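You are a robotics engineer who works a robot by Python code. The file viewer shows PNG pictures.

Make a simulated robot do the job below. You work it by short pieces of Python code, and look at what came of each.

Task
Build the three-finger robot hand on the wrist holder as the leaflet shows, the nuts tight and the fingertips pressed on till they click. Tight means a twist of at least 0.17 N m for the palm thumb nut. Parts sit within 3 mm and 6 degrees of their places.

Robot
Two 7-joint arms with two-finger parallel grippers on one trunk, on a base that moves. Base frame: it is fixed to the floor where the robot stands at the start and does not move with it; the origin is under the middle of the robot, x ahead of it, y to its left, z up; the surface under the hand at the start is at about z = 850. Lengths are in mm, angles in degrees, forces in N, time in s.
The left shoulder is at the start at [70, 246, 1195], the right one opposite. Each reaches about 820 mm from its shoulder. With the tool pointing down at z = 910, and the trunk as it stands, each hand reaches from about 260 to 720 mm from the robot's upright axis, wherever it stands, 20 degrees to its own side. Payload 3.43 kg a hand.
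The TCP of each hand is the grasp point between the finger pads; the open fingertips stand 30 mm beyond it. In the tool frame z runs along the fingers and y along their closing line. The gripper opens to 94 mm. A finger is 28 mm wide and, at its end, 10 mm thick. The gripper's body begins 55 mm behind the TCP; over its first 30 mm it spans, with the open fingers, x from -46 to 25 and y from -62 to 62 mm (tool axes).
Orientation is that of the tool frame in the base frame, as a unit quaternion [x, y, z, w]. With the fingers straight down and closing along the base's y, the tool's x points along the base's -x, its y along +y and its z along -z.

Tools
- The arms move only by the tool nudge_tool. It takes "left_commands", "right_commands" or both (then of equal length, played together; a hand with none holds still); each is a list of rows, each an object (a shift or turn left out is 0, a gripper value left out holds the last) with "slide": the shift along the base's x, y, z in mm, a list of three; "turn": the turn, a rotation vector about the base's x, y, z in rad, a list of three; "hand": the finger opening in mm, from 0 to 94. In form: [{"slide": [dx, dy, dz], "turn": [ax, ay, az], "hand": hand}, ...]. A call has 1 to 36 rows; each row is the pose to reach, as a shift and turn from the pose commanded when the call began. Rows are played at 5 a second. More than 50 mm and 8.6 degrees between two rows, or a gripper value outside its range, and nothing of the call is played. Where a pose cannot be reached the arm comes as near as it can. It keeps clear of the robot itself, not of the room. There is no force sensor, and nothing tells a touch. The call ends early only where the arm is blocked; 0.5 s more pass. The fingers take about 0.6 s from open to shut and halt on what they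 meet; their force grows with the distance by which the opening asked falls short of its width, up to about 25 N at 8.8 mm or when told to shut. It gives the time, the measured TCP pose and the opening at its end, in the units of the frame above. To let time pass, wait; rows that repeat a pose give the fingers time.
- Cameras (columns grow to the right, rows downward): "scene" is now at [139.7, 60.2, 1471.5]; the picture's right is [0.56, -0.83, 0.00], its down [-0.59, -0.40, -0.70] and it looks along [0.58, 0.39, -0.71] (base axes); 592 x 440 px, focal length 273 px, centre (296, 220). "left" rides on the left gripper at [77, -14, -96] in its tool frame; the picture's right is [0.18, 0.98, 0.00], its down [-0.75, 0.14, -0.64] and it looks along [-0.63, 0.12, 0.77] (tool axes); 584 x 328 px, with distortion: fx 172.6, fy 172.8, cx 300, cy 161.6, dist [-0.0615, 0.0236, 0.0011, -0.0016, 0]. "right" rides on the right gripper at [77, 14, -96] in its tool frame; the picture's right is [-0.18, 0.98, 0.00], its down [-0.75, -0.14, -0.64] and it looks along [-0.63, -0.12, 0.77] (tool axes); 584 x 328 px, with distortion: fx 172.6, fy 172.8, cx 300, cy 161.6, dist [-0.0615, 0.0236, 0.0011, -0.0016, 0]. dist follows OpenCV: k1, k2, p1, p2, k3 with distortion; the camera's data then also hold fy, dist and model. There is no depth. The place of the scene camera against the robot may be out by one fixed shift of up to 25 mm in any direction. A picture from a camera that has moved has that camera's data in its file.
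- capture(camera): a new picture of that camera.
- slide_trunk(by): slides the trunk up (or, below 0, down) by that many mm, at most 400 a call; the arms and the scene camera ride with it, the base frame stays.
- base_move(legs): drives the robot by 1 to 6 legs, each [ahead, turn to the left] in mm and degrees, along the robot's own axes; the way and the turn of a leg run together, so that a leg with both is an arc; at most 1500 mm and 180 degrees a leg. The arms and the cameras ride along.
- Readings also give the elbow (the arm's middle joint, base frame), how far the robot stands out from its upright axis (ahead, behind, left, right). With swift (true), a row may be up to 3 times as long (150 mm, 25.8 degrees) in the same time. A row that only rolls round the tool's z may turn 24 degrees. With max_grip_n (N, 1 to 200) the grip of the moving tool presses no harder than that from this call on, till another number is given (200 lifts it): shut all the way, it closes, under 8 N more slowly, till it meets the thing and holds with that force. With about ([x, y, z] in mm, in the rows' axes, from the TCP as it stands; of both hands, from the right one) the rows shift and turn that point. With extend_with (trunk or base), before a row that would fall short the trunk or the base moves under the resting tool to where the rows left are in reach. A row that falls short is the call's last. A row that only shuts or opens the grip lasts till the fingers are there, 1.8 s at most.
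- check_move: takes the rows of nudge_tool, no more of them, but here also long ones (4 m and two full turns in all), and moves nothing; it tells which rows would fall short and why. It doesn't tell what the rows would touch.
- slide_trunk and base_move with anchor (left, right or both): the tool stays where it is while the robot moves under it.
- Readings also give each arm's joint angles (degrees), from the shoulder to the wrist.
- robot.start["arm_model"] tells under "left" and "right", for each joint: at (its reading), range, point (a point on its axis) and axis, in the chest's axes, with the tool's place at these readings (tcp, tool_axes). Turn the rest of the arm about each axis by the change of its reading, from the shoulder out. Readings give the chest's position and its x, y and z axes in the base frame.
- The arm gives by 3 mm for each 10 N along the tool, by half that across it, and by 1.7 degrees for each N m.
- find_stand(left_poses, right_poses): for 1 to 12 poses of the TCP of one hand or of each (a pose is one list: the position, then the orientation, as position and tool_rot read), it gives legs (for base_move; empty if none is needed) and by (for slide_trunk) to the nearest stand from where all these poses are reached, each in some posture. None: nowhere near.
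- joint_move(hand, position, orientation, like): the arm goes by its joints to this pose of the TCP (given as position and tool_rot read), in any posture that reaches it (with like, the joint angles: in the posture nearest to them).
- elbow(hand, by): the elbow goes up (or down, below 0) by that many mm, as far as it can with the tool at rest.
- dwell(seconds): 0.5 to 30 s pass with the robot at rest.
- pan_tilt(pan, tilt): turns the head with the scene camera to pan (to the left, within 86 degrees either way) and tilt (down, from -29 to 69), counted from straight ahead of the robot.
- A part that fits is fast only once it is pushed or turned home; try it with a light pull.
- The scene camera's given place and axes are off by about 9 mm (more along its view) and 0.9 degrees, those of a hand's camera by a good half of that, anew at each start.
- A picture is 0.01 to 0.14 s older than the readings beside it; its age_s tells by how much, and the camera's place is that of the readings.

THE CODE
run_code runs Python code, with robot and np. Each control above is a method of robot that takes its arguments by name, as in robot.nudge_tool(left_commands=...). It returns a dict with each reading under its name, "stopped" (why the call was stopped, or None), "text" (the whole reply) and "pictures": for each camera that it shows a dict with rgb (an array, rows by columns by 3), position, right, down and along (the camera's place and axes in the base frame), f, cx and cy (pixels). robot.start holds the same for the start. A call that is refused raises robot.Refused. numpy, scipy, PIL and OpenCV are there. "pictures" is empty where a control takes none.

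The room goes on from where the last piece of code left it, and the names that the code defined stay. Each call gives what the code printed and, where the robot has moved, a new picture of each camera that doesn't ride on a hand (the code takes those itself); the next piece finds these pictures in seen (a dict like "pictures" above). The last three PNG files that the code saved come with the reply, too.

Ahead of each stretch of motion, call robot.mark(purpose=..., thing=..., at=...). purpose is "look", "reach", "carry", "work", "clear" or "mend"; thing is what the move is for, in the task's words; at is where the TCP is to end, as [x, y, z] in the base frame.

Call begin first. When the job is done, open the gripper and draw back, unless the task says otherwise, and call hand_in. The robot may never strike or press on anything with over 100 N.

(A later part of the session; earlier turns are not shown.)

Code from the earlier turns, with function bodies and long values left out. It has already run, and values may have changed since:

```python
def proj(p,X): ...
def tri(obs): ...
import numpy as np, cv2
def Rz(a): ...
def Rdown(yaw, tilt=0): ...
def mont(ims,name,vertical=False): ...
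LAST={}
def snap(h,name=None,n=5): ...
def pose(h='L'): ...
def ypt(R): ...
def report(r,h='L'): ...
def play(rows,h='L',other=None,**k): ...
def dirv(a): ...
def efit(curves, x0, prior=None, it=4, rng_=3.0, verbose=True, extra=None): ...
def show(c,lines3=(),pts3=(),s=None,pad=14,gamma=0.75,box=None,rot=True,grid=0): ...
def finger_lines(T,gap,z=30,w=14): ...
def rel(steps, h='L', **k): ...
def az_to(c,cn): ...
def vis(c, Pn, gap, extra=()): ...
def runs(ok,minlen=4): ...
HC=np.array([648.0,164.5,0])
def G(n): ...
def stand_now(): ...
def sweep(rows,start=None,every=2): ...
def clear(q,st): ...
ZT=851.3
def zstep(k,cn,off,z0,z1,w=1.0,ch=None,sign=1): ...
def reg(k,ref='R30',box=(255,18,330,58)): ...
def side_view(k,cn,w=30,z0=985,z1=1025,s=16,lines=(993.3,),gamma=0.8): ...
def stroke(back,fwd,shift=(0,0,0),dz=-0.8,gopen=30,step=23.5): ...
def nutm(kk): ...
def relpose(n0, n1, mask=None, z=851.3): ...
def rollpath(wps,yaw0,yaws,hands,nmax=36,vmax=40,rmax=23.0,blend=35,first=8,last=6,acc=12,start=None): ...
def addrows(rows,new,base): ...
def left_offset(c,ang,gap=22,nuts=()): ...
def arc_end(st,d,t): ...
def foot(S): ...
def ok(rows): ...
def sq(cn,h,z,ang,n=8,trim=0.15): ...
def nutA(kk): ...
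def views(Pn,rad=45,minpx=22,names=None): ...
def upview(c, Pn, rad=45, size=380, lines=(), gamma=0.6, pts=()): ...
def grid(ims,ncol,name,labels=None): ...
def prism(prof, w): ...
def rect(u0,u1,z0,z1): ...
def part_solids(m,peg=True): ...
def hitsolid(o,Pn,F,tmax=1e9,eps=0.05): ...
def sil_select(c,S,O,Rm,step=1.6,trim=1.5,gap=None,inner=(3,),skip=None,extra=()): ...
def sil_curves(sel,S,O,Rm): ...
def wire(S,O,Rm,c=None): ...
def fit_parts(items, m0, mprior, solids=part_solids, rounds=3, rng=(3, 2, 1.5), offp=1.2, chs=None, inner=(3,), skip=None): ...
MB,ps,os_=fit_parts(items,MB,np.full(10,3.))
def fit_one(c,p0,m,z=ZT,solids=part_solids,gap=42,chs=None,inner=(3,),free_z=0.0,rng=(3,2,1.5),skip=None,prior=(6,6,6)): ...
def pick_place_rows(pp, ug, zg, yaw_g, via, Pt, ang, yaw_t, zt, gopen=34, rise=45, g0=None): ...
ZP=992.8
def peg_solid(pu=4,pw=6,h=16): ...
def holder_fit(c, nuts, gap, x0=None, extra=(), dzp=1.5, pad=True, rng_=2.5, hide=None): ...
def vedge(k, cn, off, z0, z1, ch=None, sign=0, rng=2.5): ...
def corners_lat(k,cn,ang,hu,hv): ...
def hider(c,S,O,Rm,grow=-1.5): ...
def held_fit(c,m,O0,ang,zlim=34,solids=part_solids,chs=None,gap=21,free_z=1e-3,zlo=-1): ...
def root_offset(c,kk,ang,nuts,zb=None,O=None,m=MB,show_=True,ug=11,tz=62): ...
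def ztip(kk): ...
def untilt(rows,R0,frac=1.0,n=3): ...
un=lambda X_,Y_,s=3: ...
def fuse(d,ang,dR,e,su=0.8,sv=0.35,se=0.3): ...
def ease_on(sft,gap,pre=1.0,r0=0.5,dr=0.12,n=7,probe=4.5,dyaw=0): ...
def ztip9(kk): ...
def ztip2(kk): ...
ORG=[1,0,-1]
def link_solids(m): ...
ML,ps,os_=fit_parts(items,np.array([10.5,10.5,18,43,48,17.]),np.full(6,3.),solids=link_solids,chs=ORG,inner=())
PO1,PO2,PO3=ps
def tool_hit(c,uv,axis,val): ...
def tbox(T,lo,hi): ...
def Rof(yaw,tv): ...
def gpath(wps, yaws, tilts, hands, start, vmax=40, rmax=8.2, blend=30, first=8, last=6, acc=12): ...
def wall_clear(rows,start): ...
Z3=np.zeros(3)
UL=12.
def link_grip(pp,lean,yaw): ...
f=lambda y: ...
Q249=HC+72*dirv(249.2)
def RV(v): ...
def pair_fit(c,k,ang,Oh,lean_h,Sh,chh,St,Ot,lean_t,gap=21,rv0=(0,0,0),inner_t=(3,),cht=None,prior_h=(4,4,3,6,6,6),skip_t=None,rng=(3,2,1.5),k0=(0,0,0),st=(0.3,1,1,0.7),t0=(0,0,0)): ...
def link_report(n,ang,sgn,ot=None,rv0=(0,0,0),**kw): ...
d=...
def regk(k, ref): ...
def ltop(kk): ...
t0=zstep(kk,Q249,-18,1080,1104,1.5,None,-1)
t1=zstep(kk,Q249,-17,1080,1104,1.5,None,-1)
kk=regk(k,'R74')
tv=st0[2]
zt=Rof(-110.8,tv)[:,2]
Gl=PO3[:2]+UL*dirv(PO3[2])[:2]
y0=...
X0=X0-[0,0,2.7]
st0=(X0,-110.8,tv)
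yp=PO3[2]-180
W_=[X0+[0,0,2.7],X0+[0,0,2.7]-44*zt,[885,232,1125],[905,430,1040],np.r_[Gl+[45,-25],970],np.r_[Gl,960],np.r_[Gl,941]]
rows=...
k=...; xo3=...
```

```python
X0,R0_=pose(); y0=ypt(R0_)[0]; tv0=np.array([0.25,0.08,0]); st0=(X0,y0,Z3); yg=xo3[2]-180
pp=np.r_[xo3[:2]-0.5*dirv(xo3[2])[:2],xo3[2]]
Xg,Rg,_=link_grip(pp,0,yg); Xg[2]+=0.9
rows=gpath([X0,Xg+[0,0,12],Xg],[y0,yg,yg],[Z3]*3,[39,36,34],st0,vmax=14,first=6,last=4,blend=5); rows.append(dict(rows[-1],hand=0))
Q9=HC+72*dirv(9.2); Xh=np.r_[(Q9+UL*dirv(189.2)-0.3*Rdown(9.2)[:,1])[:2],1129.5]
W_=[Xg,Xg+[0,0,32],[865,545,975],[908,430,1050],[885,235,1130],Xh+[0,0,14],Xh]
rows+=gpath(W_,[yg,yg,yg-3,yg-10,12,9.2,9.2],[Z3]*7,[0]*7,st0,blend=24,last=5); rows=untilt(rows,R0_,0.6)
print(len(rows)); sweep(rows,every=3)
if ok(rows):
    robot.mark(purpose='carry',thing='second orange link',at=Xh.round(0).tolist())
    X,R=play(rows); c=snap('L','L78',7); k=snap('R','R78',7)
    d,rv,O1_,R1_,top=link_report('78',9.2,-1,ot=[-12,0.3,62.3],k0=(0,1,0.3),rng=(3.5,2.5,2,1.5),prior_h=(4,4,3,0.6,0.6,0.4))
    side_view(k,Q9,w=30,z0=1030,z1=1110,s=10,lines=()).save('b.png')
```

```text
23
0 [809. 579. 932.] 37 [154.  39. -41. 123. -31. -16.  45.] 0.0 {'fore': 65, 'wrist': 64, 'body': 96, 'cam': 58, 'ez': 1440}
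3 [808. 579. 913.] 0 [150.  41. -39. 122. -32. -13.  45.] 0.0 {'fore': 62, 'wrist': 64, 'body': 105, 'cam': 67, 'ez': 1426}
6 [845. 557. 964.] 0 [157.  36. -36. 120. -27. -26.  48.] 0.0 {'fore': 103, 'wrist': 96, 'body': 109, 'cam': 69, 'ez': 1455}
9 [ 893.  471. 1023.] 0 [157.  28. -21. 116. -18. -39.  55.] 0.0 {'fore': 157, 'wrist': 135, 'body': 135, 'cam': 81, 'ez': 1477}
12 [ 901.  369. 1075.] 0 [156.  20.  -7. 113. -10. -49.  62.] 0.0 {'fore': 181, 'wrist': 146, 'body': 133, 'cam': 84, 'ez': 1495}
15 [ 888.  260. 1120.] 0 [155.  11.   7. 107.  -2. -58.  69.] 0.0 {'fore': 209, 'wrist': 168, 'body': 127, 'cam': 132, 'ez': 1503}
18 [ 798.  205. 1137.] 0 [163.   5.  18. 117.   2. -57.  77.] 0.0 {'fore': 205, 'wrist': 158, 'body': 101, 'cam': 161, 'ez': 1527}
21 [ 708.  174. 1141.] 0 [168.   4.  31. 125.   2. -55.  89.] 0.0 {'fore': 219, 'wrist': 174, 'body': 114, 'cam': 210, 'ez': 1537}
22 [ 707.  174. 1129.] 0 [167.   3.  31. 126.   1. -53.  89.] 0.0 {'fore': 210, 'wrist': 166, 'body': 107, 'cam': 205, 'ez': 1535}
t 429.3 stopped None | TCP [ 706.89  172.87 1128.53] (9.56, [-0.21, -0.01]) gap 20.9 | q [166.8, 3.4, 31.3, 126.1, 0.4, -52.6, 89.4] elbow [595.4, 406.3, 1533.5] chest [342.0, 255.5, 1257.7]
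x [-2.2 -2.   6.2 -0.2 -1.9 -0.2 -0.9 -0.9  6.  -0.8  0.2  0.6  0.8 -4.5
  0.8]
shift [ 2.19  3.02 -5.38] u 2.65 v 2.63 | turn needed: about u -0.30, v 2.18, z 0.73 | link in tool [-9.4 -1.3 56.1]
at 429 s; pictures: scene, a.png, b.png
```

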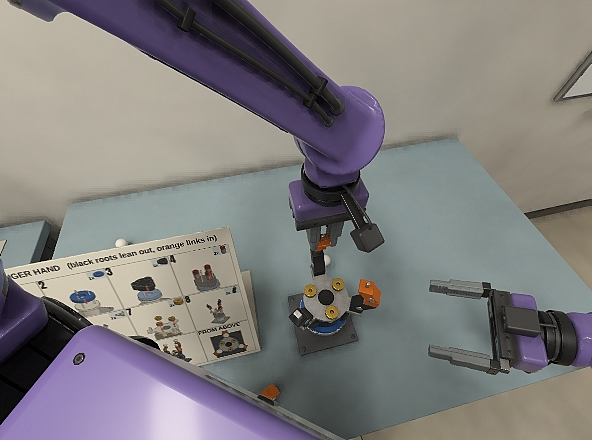

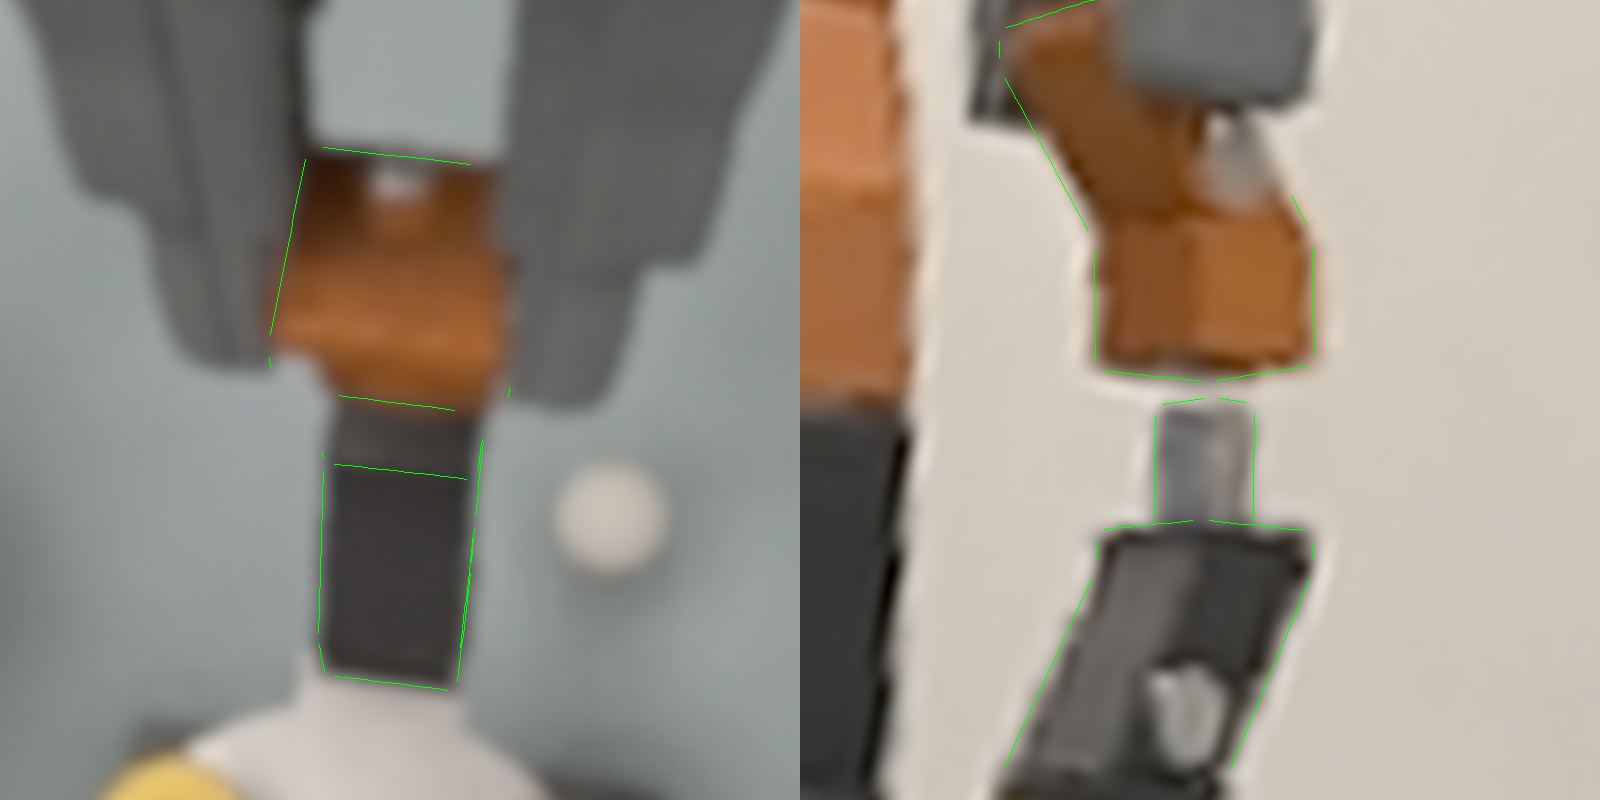

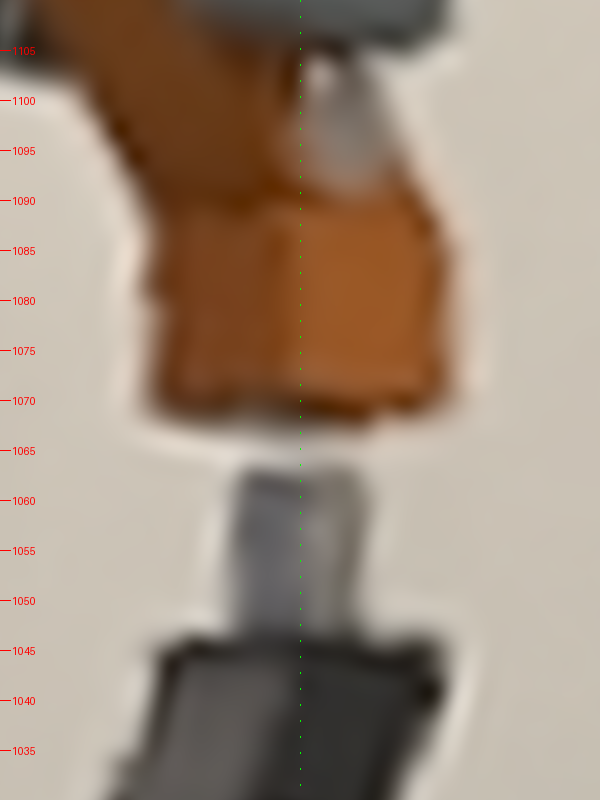

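```python
def link_simple(n,ang,sgn=-1,tz=62.3,lat=(-15.3,15.3,-6.7,6.7)):
    c=G('L'+n); k=G('R'+n); X,R=c['T']; u,v=dirv(ang),dirv(ang+90); Pt=HC+56*u; Q=HC+72*u
    Oh=X+R@[sgn*UL,0.35,tz]; SL=link_solids(ML); Rl=Rz(ypt(R)[0]+(180 if sgn<0 else 0)); hl=hider(c,SL,Oh,Rl)
    xt=fit_one(c,np.r_[Pt[:2],ang],MB,z=ZP,gap=20,skip=lambda Pn,Pw:hl(Pw),free_z=1.2,prior=(4,4,0.3),inner=())
    sel=sil_select(c,SL,Oh,Rl,gap=20,inner=(),skip=lambda Pn,Pw:(Pn[:,2]>17)&(abs(Pn[:,1])>9))
    xl=efit(lambda y:[(c,l,{'ch':ORG}) for l in sil_curves(sel,SL,Oh+y[0]*u,Rl)],[0.],prior=[3],rng_=3)
    O1_=Oh+xl[0]*u; top=np.r_[xt[:2],ZP+xt[3]]+16*dirv(xt[2])+[0,0,68.3]; d=top-O1_
    print('left: u %.2f v %.2f gap %.2f'%(d@u,d@v,-d[2]),'link in tool',((O1_-X)@R).round(1))
    upview(c,top+[0,0,-5]-8*u,50,800,gamma=0.7,lines=sil_curves(sel,SL,O1_,Rl)+wire(part_solids(MB),np.r_[xt[:2],ZP+xt[3]],Rz(xt[2]),c)).save('a.png')
    return d
d=link_simple('78',9.2); k=G('R78')
ll,lr=vedge(k,Q9,-15.3,1071,1085),vedge(k,Q9,15.3,1071,1085); pl,pr_=vedge(k,Q9,-6.7,1050,1061),vedge(k,Q9,6.5,1050,1061); print(ll,lr,pl,pr_)
zp=zstep(k,Q9,0,1060,1066,4,None,1); zb=np.mean([zstep(k,Q9,o,1065,1073,1.5,None,-1) for o in (-12,12)]); za=np.mean([zstep(k,Q9,o,1042,1050,1.5,None,1) for o in (-11,11)]); print(za,zp,zb,'gap',zb-za-16.3)
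e=dirv(az_to(k,Q9)+90); dRr=(pl+pr_)/2-(ll+lr)/2; print(dRr,d@e)
```

```text
fit [702.21 172.82  10.43   5.67] med|r| px 0.17 n 97
fit [0.28] med|r| px 0.25 n 23
left: u -0.68 v 0.59 gap -0.58 link in tool [-12.3   0.3  62.3]
-15.63422035440999 15.08685759669325 -7.063154141539215 6.515419654882005
1046.5300512301046 1063.0748720175948 1067.7299288732954 gap 4.899877643190802
-0.00018586447023460906 -0.9002754433561734
at 429 s; pictures: a.png
```

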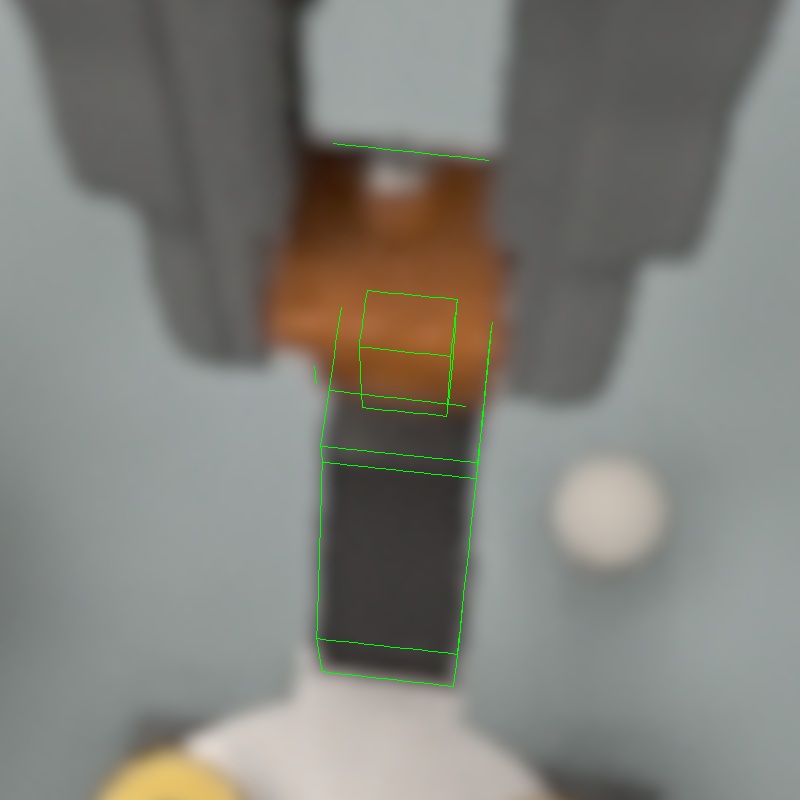

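```python
sft=(0.6*dirv(9.2)+0.65*dirv(99.2))[:2]
robot.mark(purpose='carry',thing='second orange link',at=[707,174,1108])
def lb9(kk): return zstep(kk,Q9,12,1050,1073,1.2,None,-1)
def ft9(kk): return zstep(kk,Q9,-29,1076,1108,1.0,None,-1)
t0=ft9(G('R78'))
X,R,lag=ease_on(sft,4.5,r0=0.5,dr=0.12,n=7,dyaw=-0.2)
k=snap('R','R79',5); kk=regk(k,'R78'); dn=t0-ft9(kk); print('came down',dn,'of 9',lb9(kk))
ims=[side_view(kk,Q9,w=35,z0=1030,z1=1110,s=10,lines=())]
if dn>7.3:
    rest=4.5+16.3-dn*1.03
    X,R=rel([([0,0,-3],0),([0,0,-8],0),([0,0,-rest],0),([0,0,-rest-2.3],0)])
    k=snap('R','R80',5); kk=regk(k,'R78'); print('came down',t0-ft9(kk)); ims.append(side_view(kk,Q9,w=35,z0=1030,z1=1110,s=10,lines=()))
mont(ims,'a.png')
```

```text
t 432.8 stopped None | TCP [ 707.12  174.69 1121.32] (8.99, [-0.11, -0.1]) gap 20.9 | q [166.0, 2.9, 30.9, 126.5, -0.4, -50.9, 88.5] elbow [598.6, 400.2, 1533.5] chest [343.1, 254.5, 1258.1]
lag by readings 1.79
came down 7.59469827599446 of 9 1060.0327980317622
t 433.9 stopped None | TCP [ 707.04  175.   1108.61] (9.05, [0.03, -0.08]) gap 20.9 | q [164.3, 1.5, 30.4, 127.0, -1.6, -47.7, 87.7] elbow [604.7, 392.4, 1528.8] chest [342.2, 255.8, 1258.6]
came down 21.68139418317446
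at 434 s; pictures: scene, a.png
```

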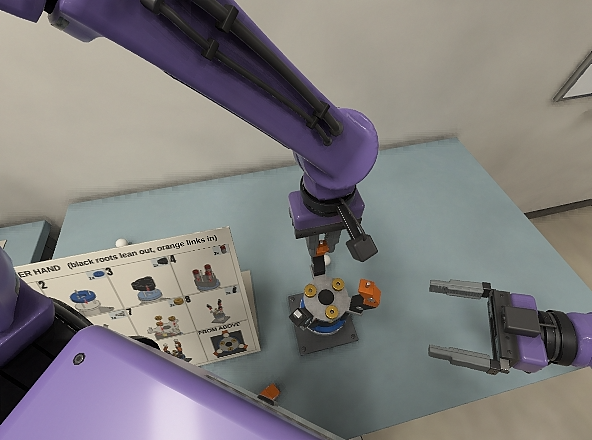

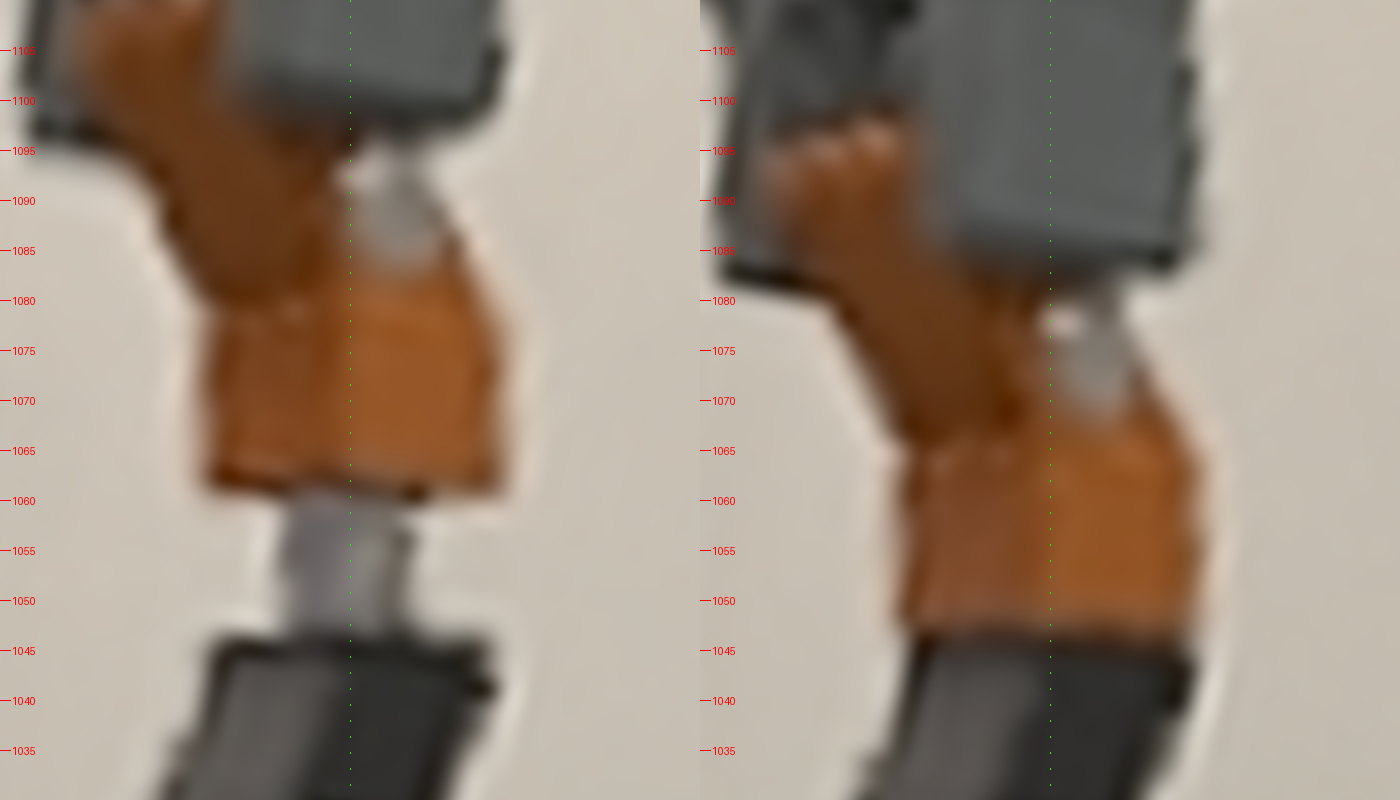

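```python
X0,R0_=pose(); y0=ypt(R0_)[0]
rows=[dict(slide=[0,0,2],hand=36)]+rollpath([X0+[0,0,2],X0+[0,0,38],X0+[-6,6,48]],y0,[y0,y0,y0-12],[36,38,40],rmax=8.3,blend=8,start=X0)
robot.mark(purpose='clear',thing='second orange link',at=(X0+[-6,6,46]).round(0).tolist())
X,R=play(rows); k=snap('R','R81',5); c=snap('L','L81',3)
robot.mark(purpose='reach',thing='third orange link',at=[526,360,1155])
r=robot.base_move(legs=[[-190,20]],anchor='right'); LAST['r']=r; report(r); print(r['robot x, y, heading'], r['right_position'])
c=snap('L','L82',5); k=snap('R','R82',5); s_=snap('S','S12',3)
mont([side_view(k,HC,w=85,z0=975,z1=1130,s=5,lines=()),show(c,box=(92,0,492,260),s=2)],'a.png')
```

```text
t 435.7 stopped None | TCP [ 701.23  180.57 1153.34] (-2.6, [0.15, -0.37]) gap 40.0 | q [165.0, 14.8, 36.5, 127.3, -10.4, -60.4, 91.0] elbow [624.5, 453.1, 1528.4] chest [342.1, 256.0, 1259.5]
t 440.7 stopped None | TCP [ 519.73  361.21 1154.02] (17.31, [0.36, -0.33]) gap 40.0 | q [165.2, 14.4, 36.4, 127.2, -9.9, -60.4, 90.7] elbow [359.1, 591.9, 1527.0] chest [156.9, 311.0, 1257.8]
[156.7, 309.8, -6.2] [573.7, -15.6, 1054.0]
at 441 s; pictures: scene, a.png
```

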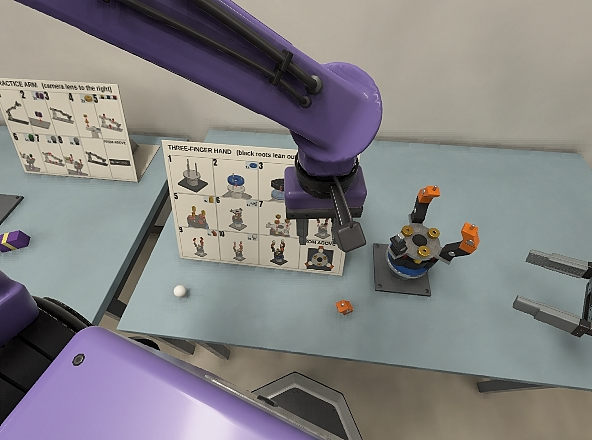

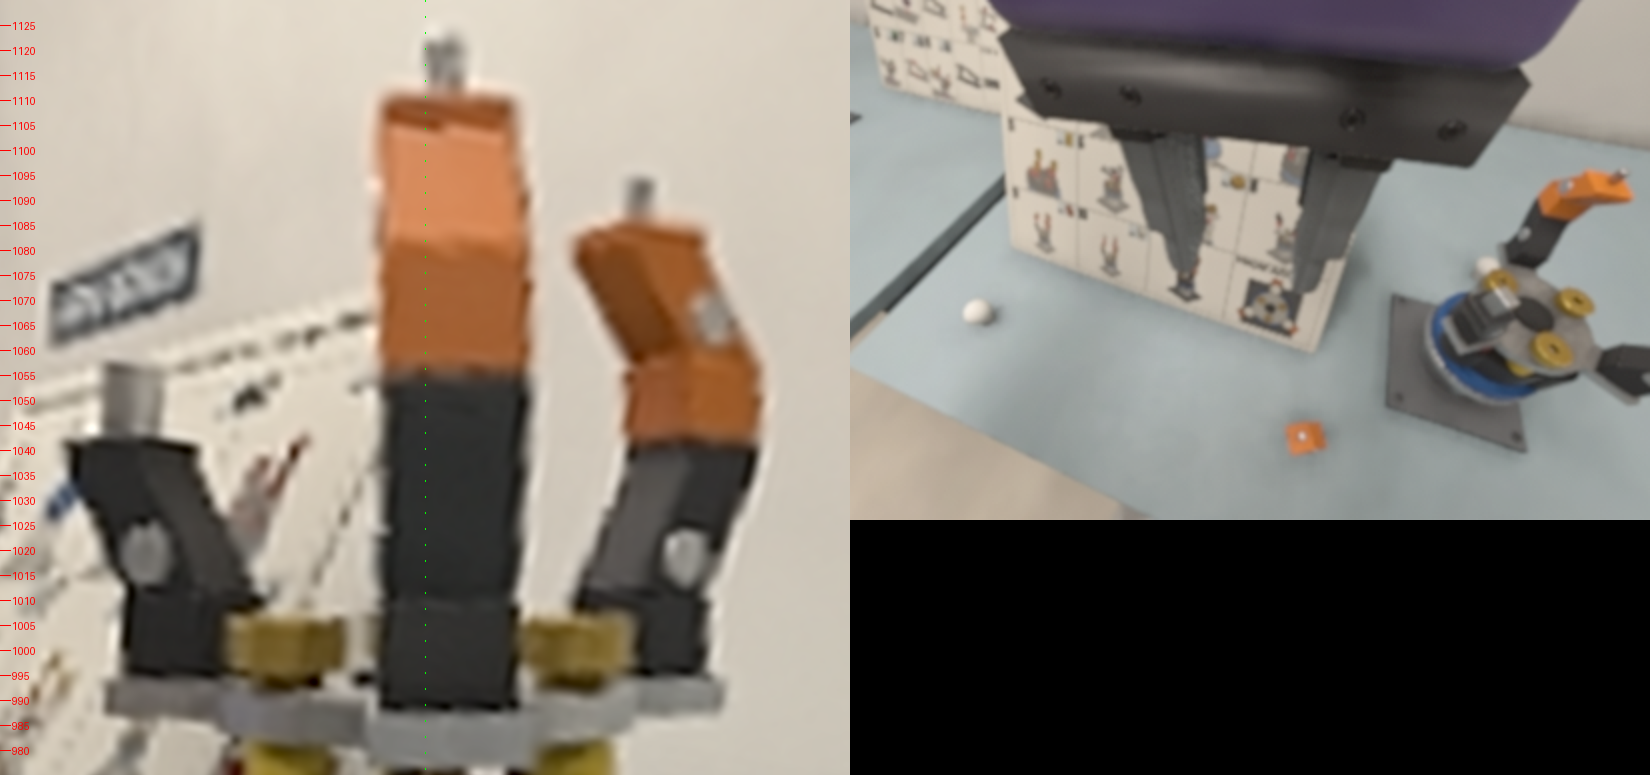

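```python
X0,R0_=pose(); y0=ypt(R0_)[0]; yp=PO1[2]-180; Gl=PO1[:2]+UL*dirv(PO1[2])[:2]
rows=untilt(rollpath([X0,np.r_[Gl,985],np.r_[Gl,941]],y0,[y0,yp+4,yp],[40]*3,rmax=8.3),R0_,0.7)
sweep(rows,every=3)
if ok(rows):
    robot.mark(purpose='reach',thing='third orange link',at=[*Gl.round(0),941])
    X,R=play(rows); c=snap('L','L83',7)
    x=fit_one(c,PO1,ML,solids=link_solids,chs=ORG,inner=(),gap=38,free_z=1.0,rng=(4,3,2,1.5)); xo1=x
    upview(c,np.r_[x[:2]+10*dirv(x[2])[:2],880],55,700,gamma=0.8,lines=wire(link_solids(ML),np.r_[x[:2],ZT+x[3]],Rz(x[2]),c)+finger_lines(c['T'],40)).save('a.png')
```

```text
0 [ 519.  356. 1142.] 40 [163.  14.  38. 127. -12. -59.  88.] 0.0 {'fore': 257, 'wrist': 217, 'body': 179, 'cam': 282, 'ez': 1523}
3 [ 513.  330. 1082.] 40 [151.  10.  41. 126. -26. -50.  74.] 0.0 {'fore': 225, 'wrist': 194, 'body': 145, 'cam': 261, 'ez': 1499}
6 [ 507.  303. 1021.] 40 [139.   4.  43. 122. -39. -44.  61.] 0.0 {'fore': 202, 'wrist': 172, 'body': 114, 'cam': 230, 'ez': 1462}
9 [503. 288. 953.] 40 [128.  -4.  40. 117. -52. -38.  52.] 0.0 {'fore': 173, 'wrist': 143, 'body': 84, 'cam': 188, 'ez': 1415}
10 [503. 288. 941.] 40 [126.  -5.  39. 116. -54. -37.  52.] 0.0 {'fore': 168, 'wrist': 137, 'body': 79, 'cam': 181, 'ez': 1408}
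t 443.3 stopped None | TCP [502.6  286.45 940.39] (-52.62, [-0.23, -0.24]) gap 40.0 | q [124.9, -3.6, 39.5, 116.4, -55.9, -37.6, 53.1] elbow [497.9, 482.0, 1403.9] chest [156.2, 310.3, 1259.2]
fit [509.95 277.65 127.17   3.05] med|r| px 0.20 n 130
at 443 s; pictures: scene, a.png
```

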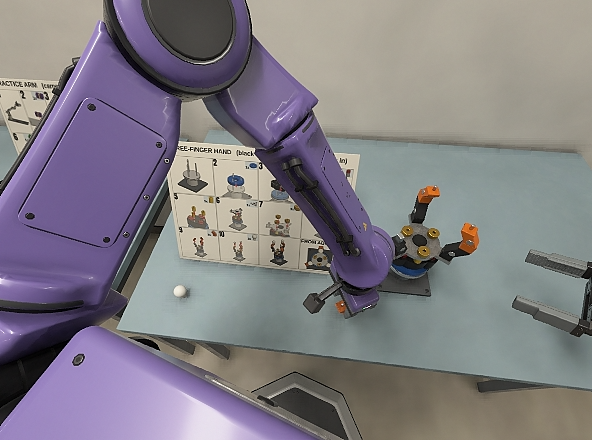

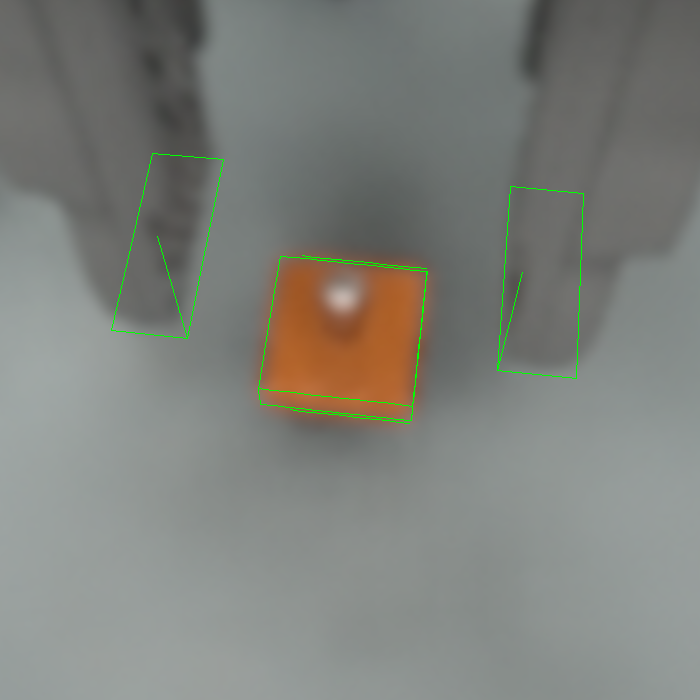

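```python
X0,R0_=pose(); y0=ypt(R0_)[0]; st0=(X0,y0,Z3); yg=xo1[2]-180
pp=np.r_[xo1[:2]-0.8*dirv(xo1[2])[:2],xo1[2]]
Xg,Rg,_=link_grip(pp,0,yg); Xg[2]+=1.0
rows=gpath([X0,Xg+[0,0,12],Xg],[y0,yg,yg],[Z3]*3,[39,36,34],st0,vmax=14,first=6,last=4,blend=5); rows.append(dict(rows[-1],hand=0))
Q129=HC+72*dirv(129.2); yt=-230.8; Xh=np.r_[(Q129+UL*dirv(309.2)-0.3*Rdown(yt)[:,1])[:2],1130.5]
W_=[Xg,Xg+[0,0,30],[520,275,1080],[570,240,1143],Xh+[0,0,13],Xh]
rows+=gpath(W_,[yg,yg-10,yg-95,yg-145,yt+2,yt],[Z3]*6,[0]*6,st0,blend=22,last=5)
print(len(rows)); sweep(rows,every=3)
if ok(rows):
    robot.mark(purpose='carry',thing='third orange link',at=Xh.round(0).tolist())
    X,R=play(rows); c=snap('L','L84',7); k=snap('R','R84',7)
    d=link_simple('84',129.2)
    side_view(k,Q129,w=30,z0=1030,z1=1110,s=10,lines=()).save('b.png')
```

```text
27
0 [503. 286. 932.] 37 [124.  -5.  39. 115. -57. -37.  53.] 0.0 {'fore': 163, 'wrist': 133, 'body': 75, 'cam': 176, 'ez': 1399}
3 [503. 286. 914.] 0 [121.  -7.  37. 114. -59. -35.  54.] 0.0 {'fore': 154, 'wrist': 123, 'body': 66, 'cam': 167, 'ez': 1387}
6 [505. 285. 961.] 0 [124.   2.  44. 117. -56. -46.  34.] 0.0 {'fore': 175, 'wrist': 145, 'body': 98, 'cam': 167, 'ez': 1402}
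9 [ 510.  282. 1000.] 0 [124.   9.  51. 117. -53. -57.  12.] 0.0 {'fore': 191, 'wrist': 161, 'body': 111, 'cam': 154, 'ez': 1404}
12 [ 515.  278. 1039.] 0 [123.  14.  58. 117. -49. -67. -11.] 0.0 {'fore': 207, 'wrist': 177, 'body': 134, 'cam': 143, 'ez': 1402}
15 [ 521.  274. 1078.] 0 [122.  18.  64. 116. -45. -77. -33.] 0.0 {'fore': 223, 'wrist': 192, 'body': 169, 'cam': 137, 'ez': 1397}
18 [ 544.  259. 1110.] 0 [118.  18.  71. 109. -41. -87. -56.] 0.0 {'fore': 229, 'wrist': 193, 'body': 176, 'cam': 127, 'ez': 1385}
21 [ 568.  241. 1139.] 0 [114.  16.  77. 101. -38. -97. -80.] 0.0 {'fore': 237, 'wrist': 198, 'body': 152, 'cam': 148, 'ez': 1372}
24 [ 599.  219. 1143.] 0 [ 108.   12.   82.   90.  -39. -105. -104.] 0.0 {'fore': 223, 'wrist': 190, 'body': 135, 'cam': 175, 'ez': 1346}
26 [ 610.  211. 1130.] 0 [ 104.   10.   84.   87.  -42. -106. -115.] 0.0 {'fore': 207, 'wrist': 179, 'body': 128, 'cam': 182, 'ez': 1328}
t 449.9 stopped None | TCP [ 610.66  213.02 1130.47] (129.53, [-0.07, -0.12]) gap 20.8 | q [104.2, 10.9, 84.2, 87.6, -42.3, -105.9, -114.7] elbow [539.1, 539.7, 1328.1] chest [156.1, 310.6, 1258.7]
fit [611.69 209.13 129.64  -1.11] med|r| px 0.13 n 113
fit [-0.82] med|r| px 0.25 n 29
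left: u 1.21 v 1.22 gap 8.17 link in tool [-11.2   0.4  62.3]
at 450 s; pictures: scene, a.png, b.png
```

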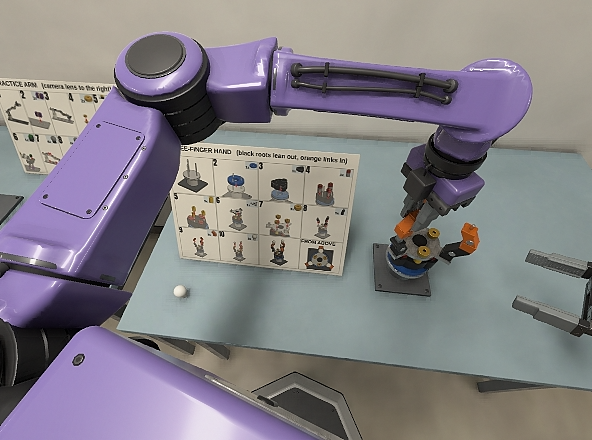

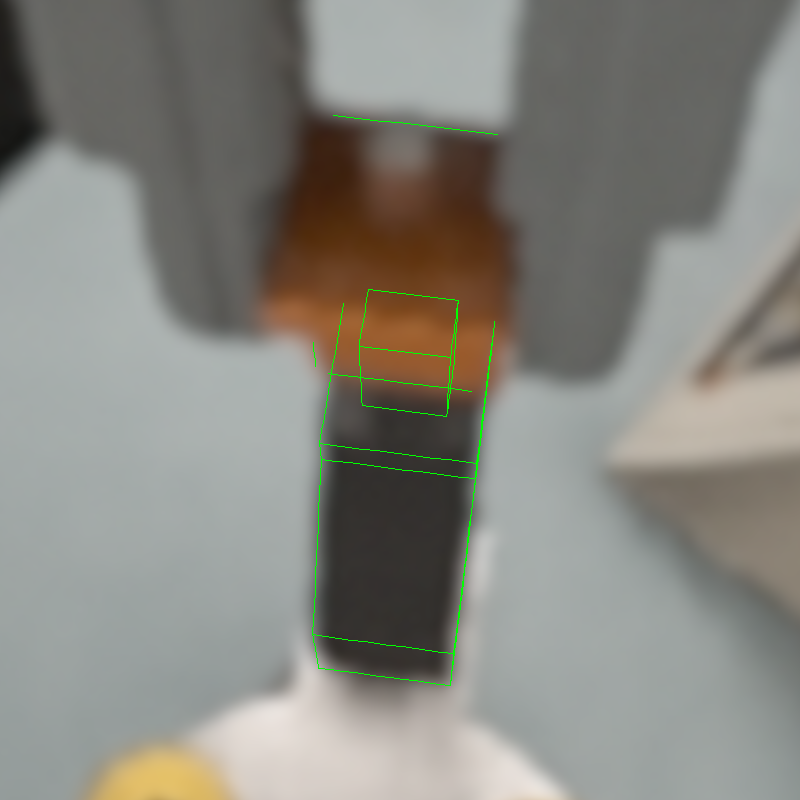

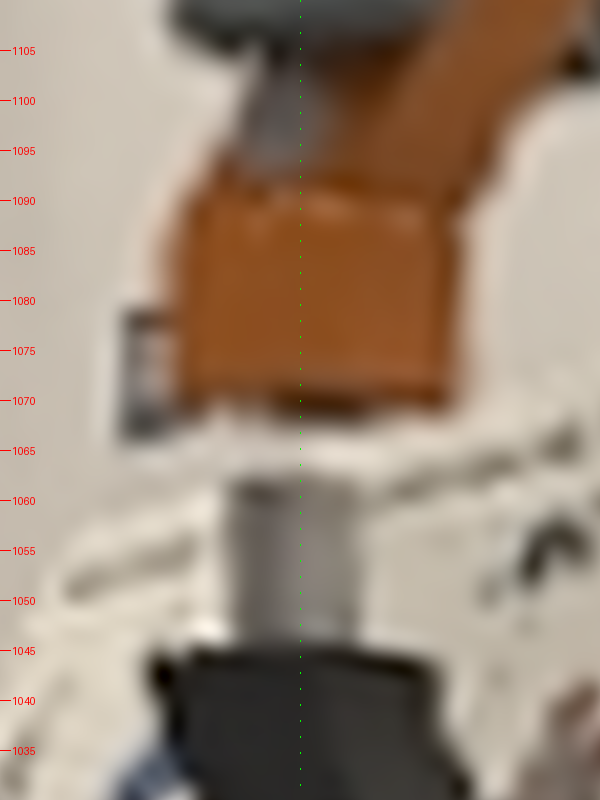

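```python
k=G('R84')
ll,lr=vedge(k,Q129,-13.6,1081,1087),vedge(k,Q129,16,1072,1085); pl,pr_=vedge(k,Q129,-7.4,1048,1060),vedge(k,Q129,6.2,1048,1058); print(ll,lr,pl,pr_)
zb=np.mean([zstep(k,Q129,o,1065,1073,1.2,None,-1) for o in (-9,12)]); za=np.mean([zstep(k,Q129,o,1041,1049,1.2,None,1) for o in (-11,11)]); gap=zb-za-16.3-0.3; print(za,zb,gap)
e=dirv(az_to(k,Q129)+90); dRr=(pl+pr_)/2-(ll+lr)/2; print(dRr,d@e); sft=fuse(d[:2],129.2,dRr,e)
def lb129(kk): return zstep(kk,Q129,12,1048,1073,1.2,None,-1)
def ft129(kk): return zstep(kk,Q129,-10,1078,1112,1.5,None,-1)
t0=ft129(k); b0=lb129(k)
robot.mark(purpose='carry',thing='third orange link',at=[609,213,1108])
X,R,lag=ease_on(sft,gap,r0=0.5,dr=0.12,n=7)
k=snap('R','R85',5); kk=regk(k,'R84'); dn=b0-lb129(kk); print('came down',dn,'of',gap+4.5,t0-ft129(kk))
ims=[side_view(kk,Q129,w=35,z0=1030,z1=1110,s=10,lines=())]
if gap+2.6<dn<gap+6:
    rest=gap+16.5-dn
    X,R=rel([([0,0,-3],0),([0,0,-8],0),([0,0,-rest],0),([0,0,-rest-2.2],0)])
    k=snap('R','R86',5); kk=regk(k,'R84'); ims.append(side_view(kk,Q129,w=35,z0=1030,z1=1110,s=10,lines=()))
mont(ims,'a.png')
```

```text
-13.55575489526234 16.32797162304818 -7.5044618572146335 6.207400243992248
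1045.0303008005135 1068.1040064396593 6.473705639145828
-2.034639170504114 -1.7068177000160003
fused [-1.95  0.38]
t 452.7 stopped None | TCP [ 609.8   212.36 1118.94] (129.69, [-0.09, -0.17]) gap 20.8 | q [103.5, 11.2, 83.3, 88.4, -43.7, -104.5, -114.9] elbow [538.2, 542.2, 1323.2] chest [156.4, 310.2, 1258.7]
lag by readings -0.56
came down 10.110986530241917 of 10.973705639145827 10.579262175732083
t 453.9 stopped None | TCP [ 609.58  212.88 1106.97] (129.57, [0.08, -0.06]) gap 20.8 | q [102.3, 11.1, 82.5, 88.5, -45.6, -102.9, -115.5] elbow [537.2, 542.1, 1319.4] chest [155.7, 310.9, 1258.5]
at 454 s; pictures: scene, a.png
```

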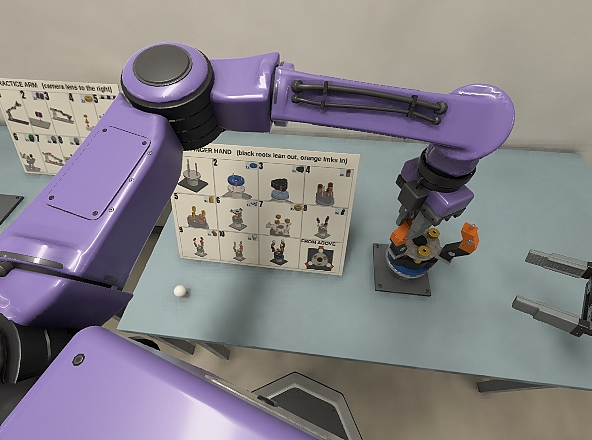

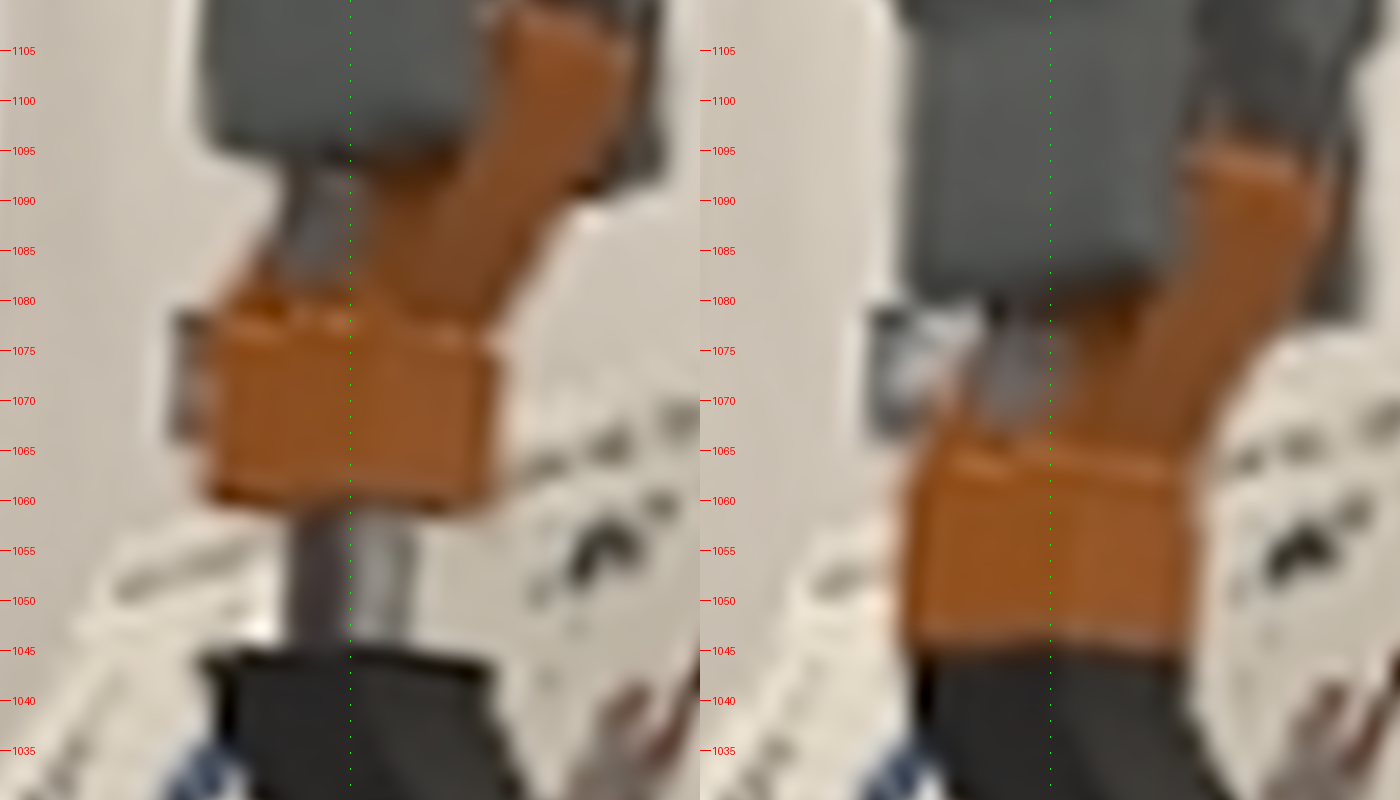

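```python
T1=np.array([440,662,873.]); T2=np.array([780,141,873.]); T3=np.array([867,662,873.])
ns=[(T3,'L68'),(T3,'L72'),(T3,'L18'),(T3,'L64'),(T3,'L20'),(T2,'R46'),(T2,'L12'),(T2,'L39'),(T2,'L29'),(T1,'L48'),(T1,'L16'),(T1,'R46')]
grid([upview(G(n),Oq,32,440,gamma=1.0) for Oq,n in ns],4,'a.png',[(n,round(np.degrees(np.arcsin((G(n)['position']-Oq)[2]/np.linalg.norm(G(n)['position']-Oq))))) for Oq,n in ns])
```

```text
at 454 s; pictures: a.png
```

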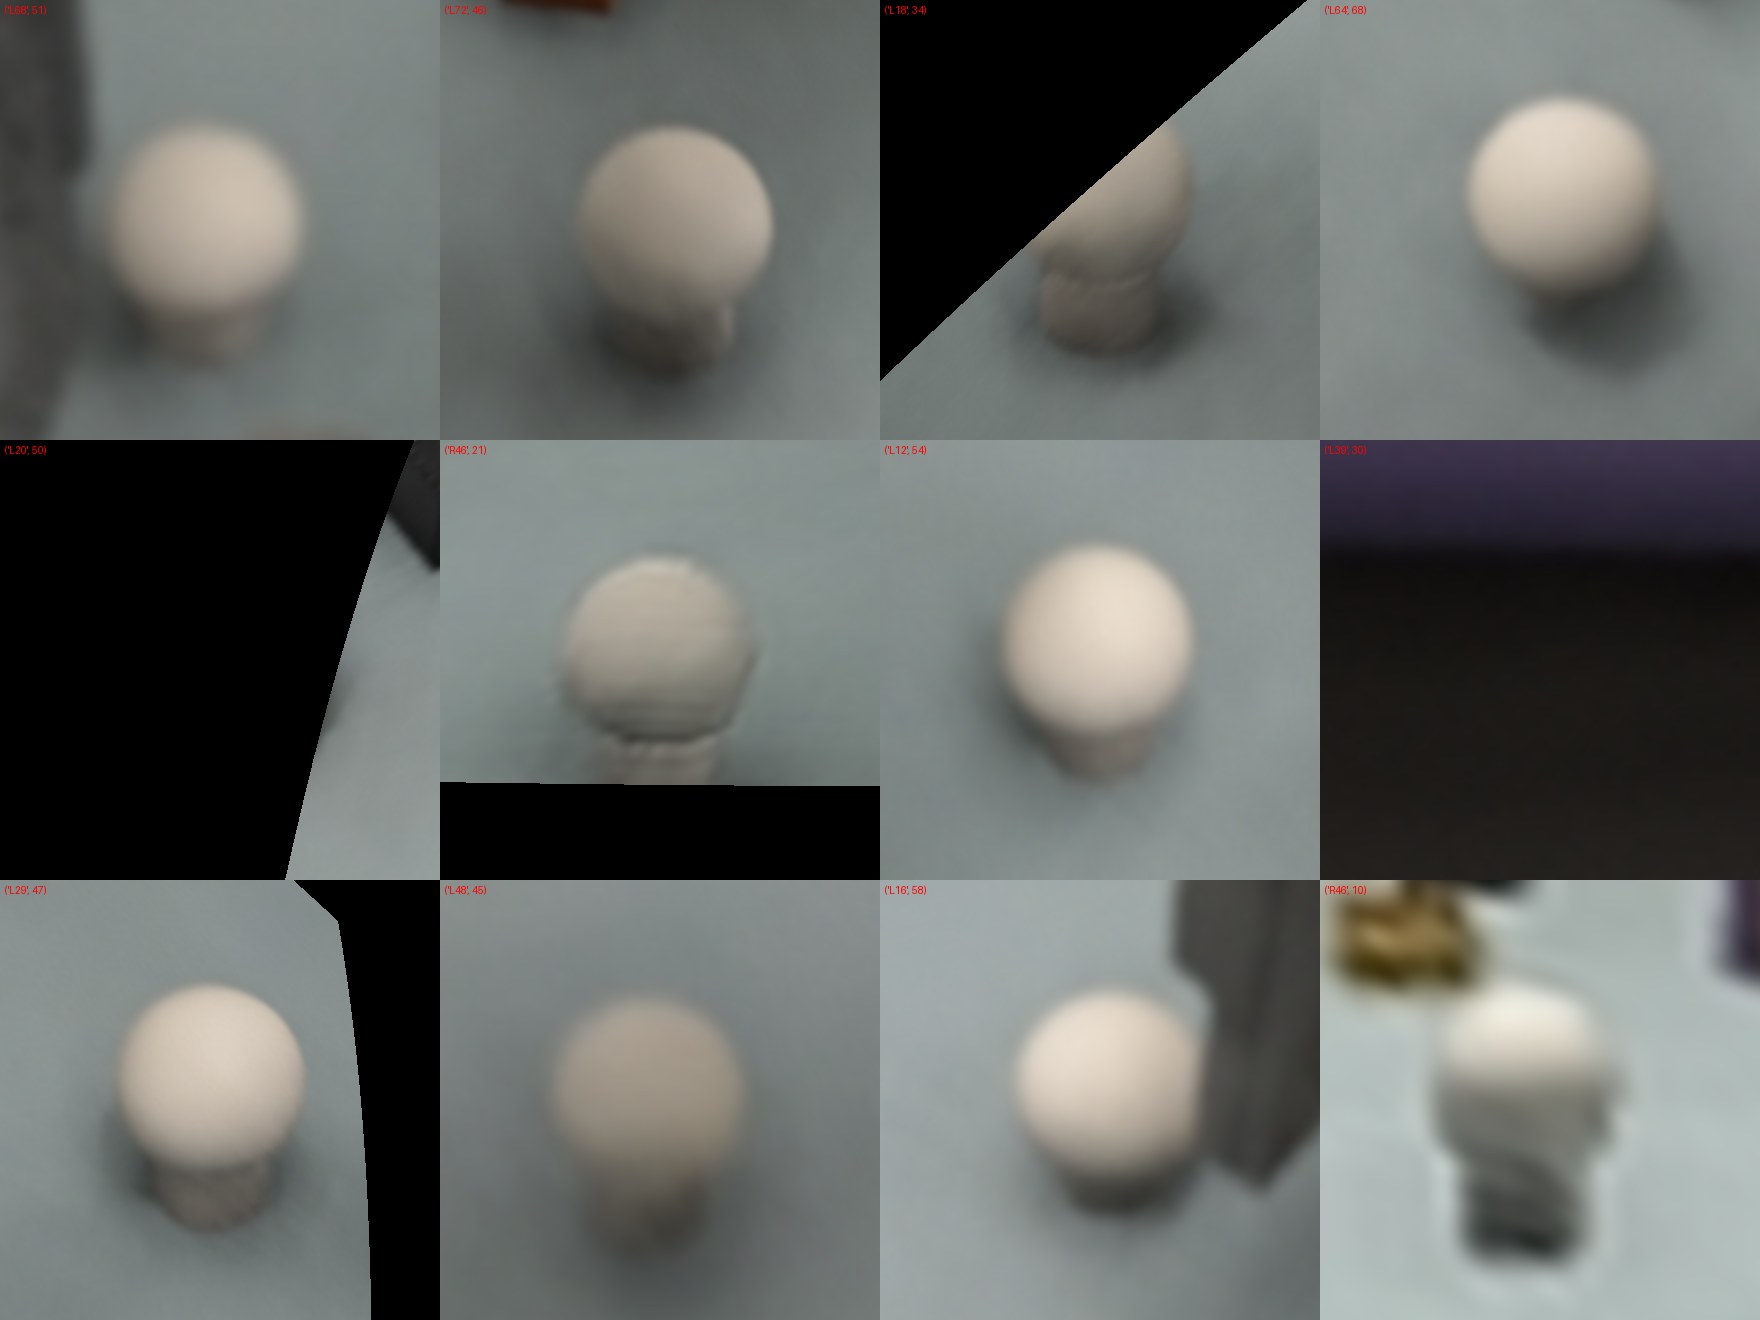

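```python
def sphere_sil(c,Cn,r,a0=-150,a1=150,n=50):
    f_=c['position']-Cn; D=np.linalg.norm(f_); f_/=D; r_=np.cross([0,0,1.],f_); r_/=np.linalg.norm(r_); u_=np.cross(f_,r_); t=np.radians(np.linspace(a0,a1,n))
    return Cn+f_*r*r/D+r*np.sqrt(1-(r/D)**2)*(np.outer(np.cos(t),u_)+np.outer(np.sin(t),r_))
def tip_fit(c,xy,z=ZT+25,free_z=1e-3,gap=46,r=14.):
    x=np.r_[xy[:2],z,r]
    for rg in (4,2):
        sl=runs(vis(c,sphere_sil(c,x[:3],x[3],-110,110),gap))
        x=efit(lambda y:[(c,sphere_sil(c,y[:3],y[3],-110,110)[s_],{'ch':[1,0,-0.6]}) for s_ in sl if s_.stop-s_.start>2],x,prior=[6,6,free_z,1],rng_=rg,it=2,verbose=rg==2,extra=lambda y:np.array([(y[2]-z)/free_z]))
    return x
for Tq,ns in ((T3,('L68','L72','L64')),(T2,('L12','L29')),(T1,('L48','L82'))):
    obs=[]
    for n in ns:
        x=tip_fit(G(n),Tq); obs.append((G(n),*proj(G(n),[x[:3]])[0]))
    print('  ->',tri(obs)[0].round(1))
X0,R0_=pose(); X0=X0-[0,0,2.2]; y0=-230.5; yp=-52.
W_=[X0+[0,0,2.2],X0+[0,0,42],[565,320,1110],[522,480,995],[482,608,938],[440,662,926]]
rows=[dict(slide=[0,0,2.2],hand=36)]+gpath(W_,[y0,y0+4,y0+48,y0+120,yp-8,yp],[Z3]*6,[36,38,46,46,46,46],(X0,y0,Z3),blend=24,last=7)
print(len(rows)); sweep(rows,every=2); print(ok(rows))
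```

```text
fit [867.68 665.79 876.3   13.33] med|r| px 0.05 n 55
fit [868.55 666.5  876.3   13.68] med|r| px 0.08 n 55
fit [867.49 666.39 876.3   13.2 ] med|r| px 0.11 n 55
  -> [867.8 666.1 876.2]
fit [780.57 140.19 876.3   13.33] med|r| px 0.05 n 55
fit [781.55 140.66 876.3   13.33] med|r| px 0.07 n 55
  -> [780.2 142.4 878.8]
fit [439.36 659.44 876.3   13.34] med|r| px 0.06 n 55
fit [439.58 663.92 876.3   12.45] med|r| px 0.09 n 55
  -> [439.5 660.5 877.6]
26
0 [ 610.  213. 1109.] 36 [ 103.   11.   83.   88.  -45. -103. -116.] 0.0 {'fore': 191, 'wrist': 164, 'body': 117, 'cam': 169, 'ez': 1318}
2 [ 608.  217. 1146.] 38 [ 108.   11.   83.   88.  -39. -106. -110.] 0.0 {'fore': 220, 'wrist': 187, 'body': 134, 'cam': 180, 'ez': 1343}
4 [ 591.  256. 1134.] 41 [ 111.   19.   79.   99.  -40. -100.  -94.] 0.0 {'fore': 216, 'wrist': 174, 'body': 121, 'cam': 135, 'ez': 1354}
6 [ 575.  296. 1120.] 44 [114.  26.  75. 109. -42. -95. -79.] 0.0 {'fore': 210, 'wrist': 168, 'body': 132, 'cam': 106, 'ez': 1363}
8 [ 561.  334. 1102.] 46 [117.  33.  69. 118. -46. -90. -65.] 0.0 {'fore': 201, 'wrist': 162, 'body': 143, 'cam': 97, 'ez': 1366}
10 [ 551.  371. 1076.] 46 [118.  39.  64. 124. -51. -86. -51.] 0.0 {'fore': 186, 'wrist': 152, 'body': 127, 'cam': 90, 'ez': 1362}
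12 [ 542.  407. 1050.] 46 [120.  46.  57. 130. -57. -82. -37.] 0.0 {'fore': 174, 'wrist': 143, 'body': 106, 'cam': 90, 'ez': 1353}
14 [ 532.  443. 1024.] 46 [120.  53.  50. 134. -64. -80. -24.] 0.0 {'fore': 163, 'wrist': 133, 'body': 87, 'cam': 95, 'ez': 1340}
16 [522. 480. 998.] 46 [121.  61.  44. 137. -71. -79. -11.] 0.0 {'fore': 154, 'wrist': 124, 'body': 74, 'cam': 103, 'ez': 1322}
18 [509. 521. 979.] 46 [122.  72.  37. 140. -77. -82.   0.] 0.0 {'fore': 150, 'wrist': 120, 'body': 71, 'cam': 118, 'ez': 1295}
20 [496. 562. 961.] 46 [122.  87.  33. 141. -83. -88.  10.] 0.0 {'fore': 147, 'wrist': 117, 'body': 68, 'cam': 134, 'ez': 1254}
22 [483. 604. 942.] 46 [119. 103.  35. 141. -88. -93.  16.] 0.0 {'fore': 144, 'wrist': 114, 'body': 57, 'cam': 149, 'ez': 1214}
24 [448. 652. 930.] 46 [111. 121.  41. 142. -92. -97.  10.] 1.1 {'fore': 160, 'wrist': 131, 'body': 72, 'cam': 174, 'ez': 1190}
25 [440. 662. 928.] 46 [109. 125.  42. 142. -92. -97.   8.] 1.4 {'fore': 165, 'wrist': 135, 'body': 76, 'cam': 181, 'ez': 1189}
True
at 454 s; pictures: scene
```

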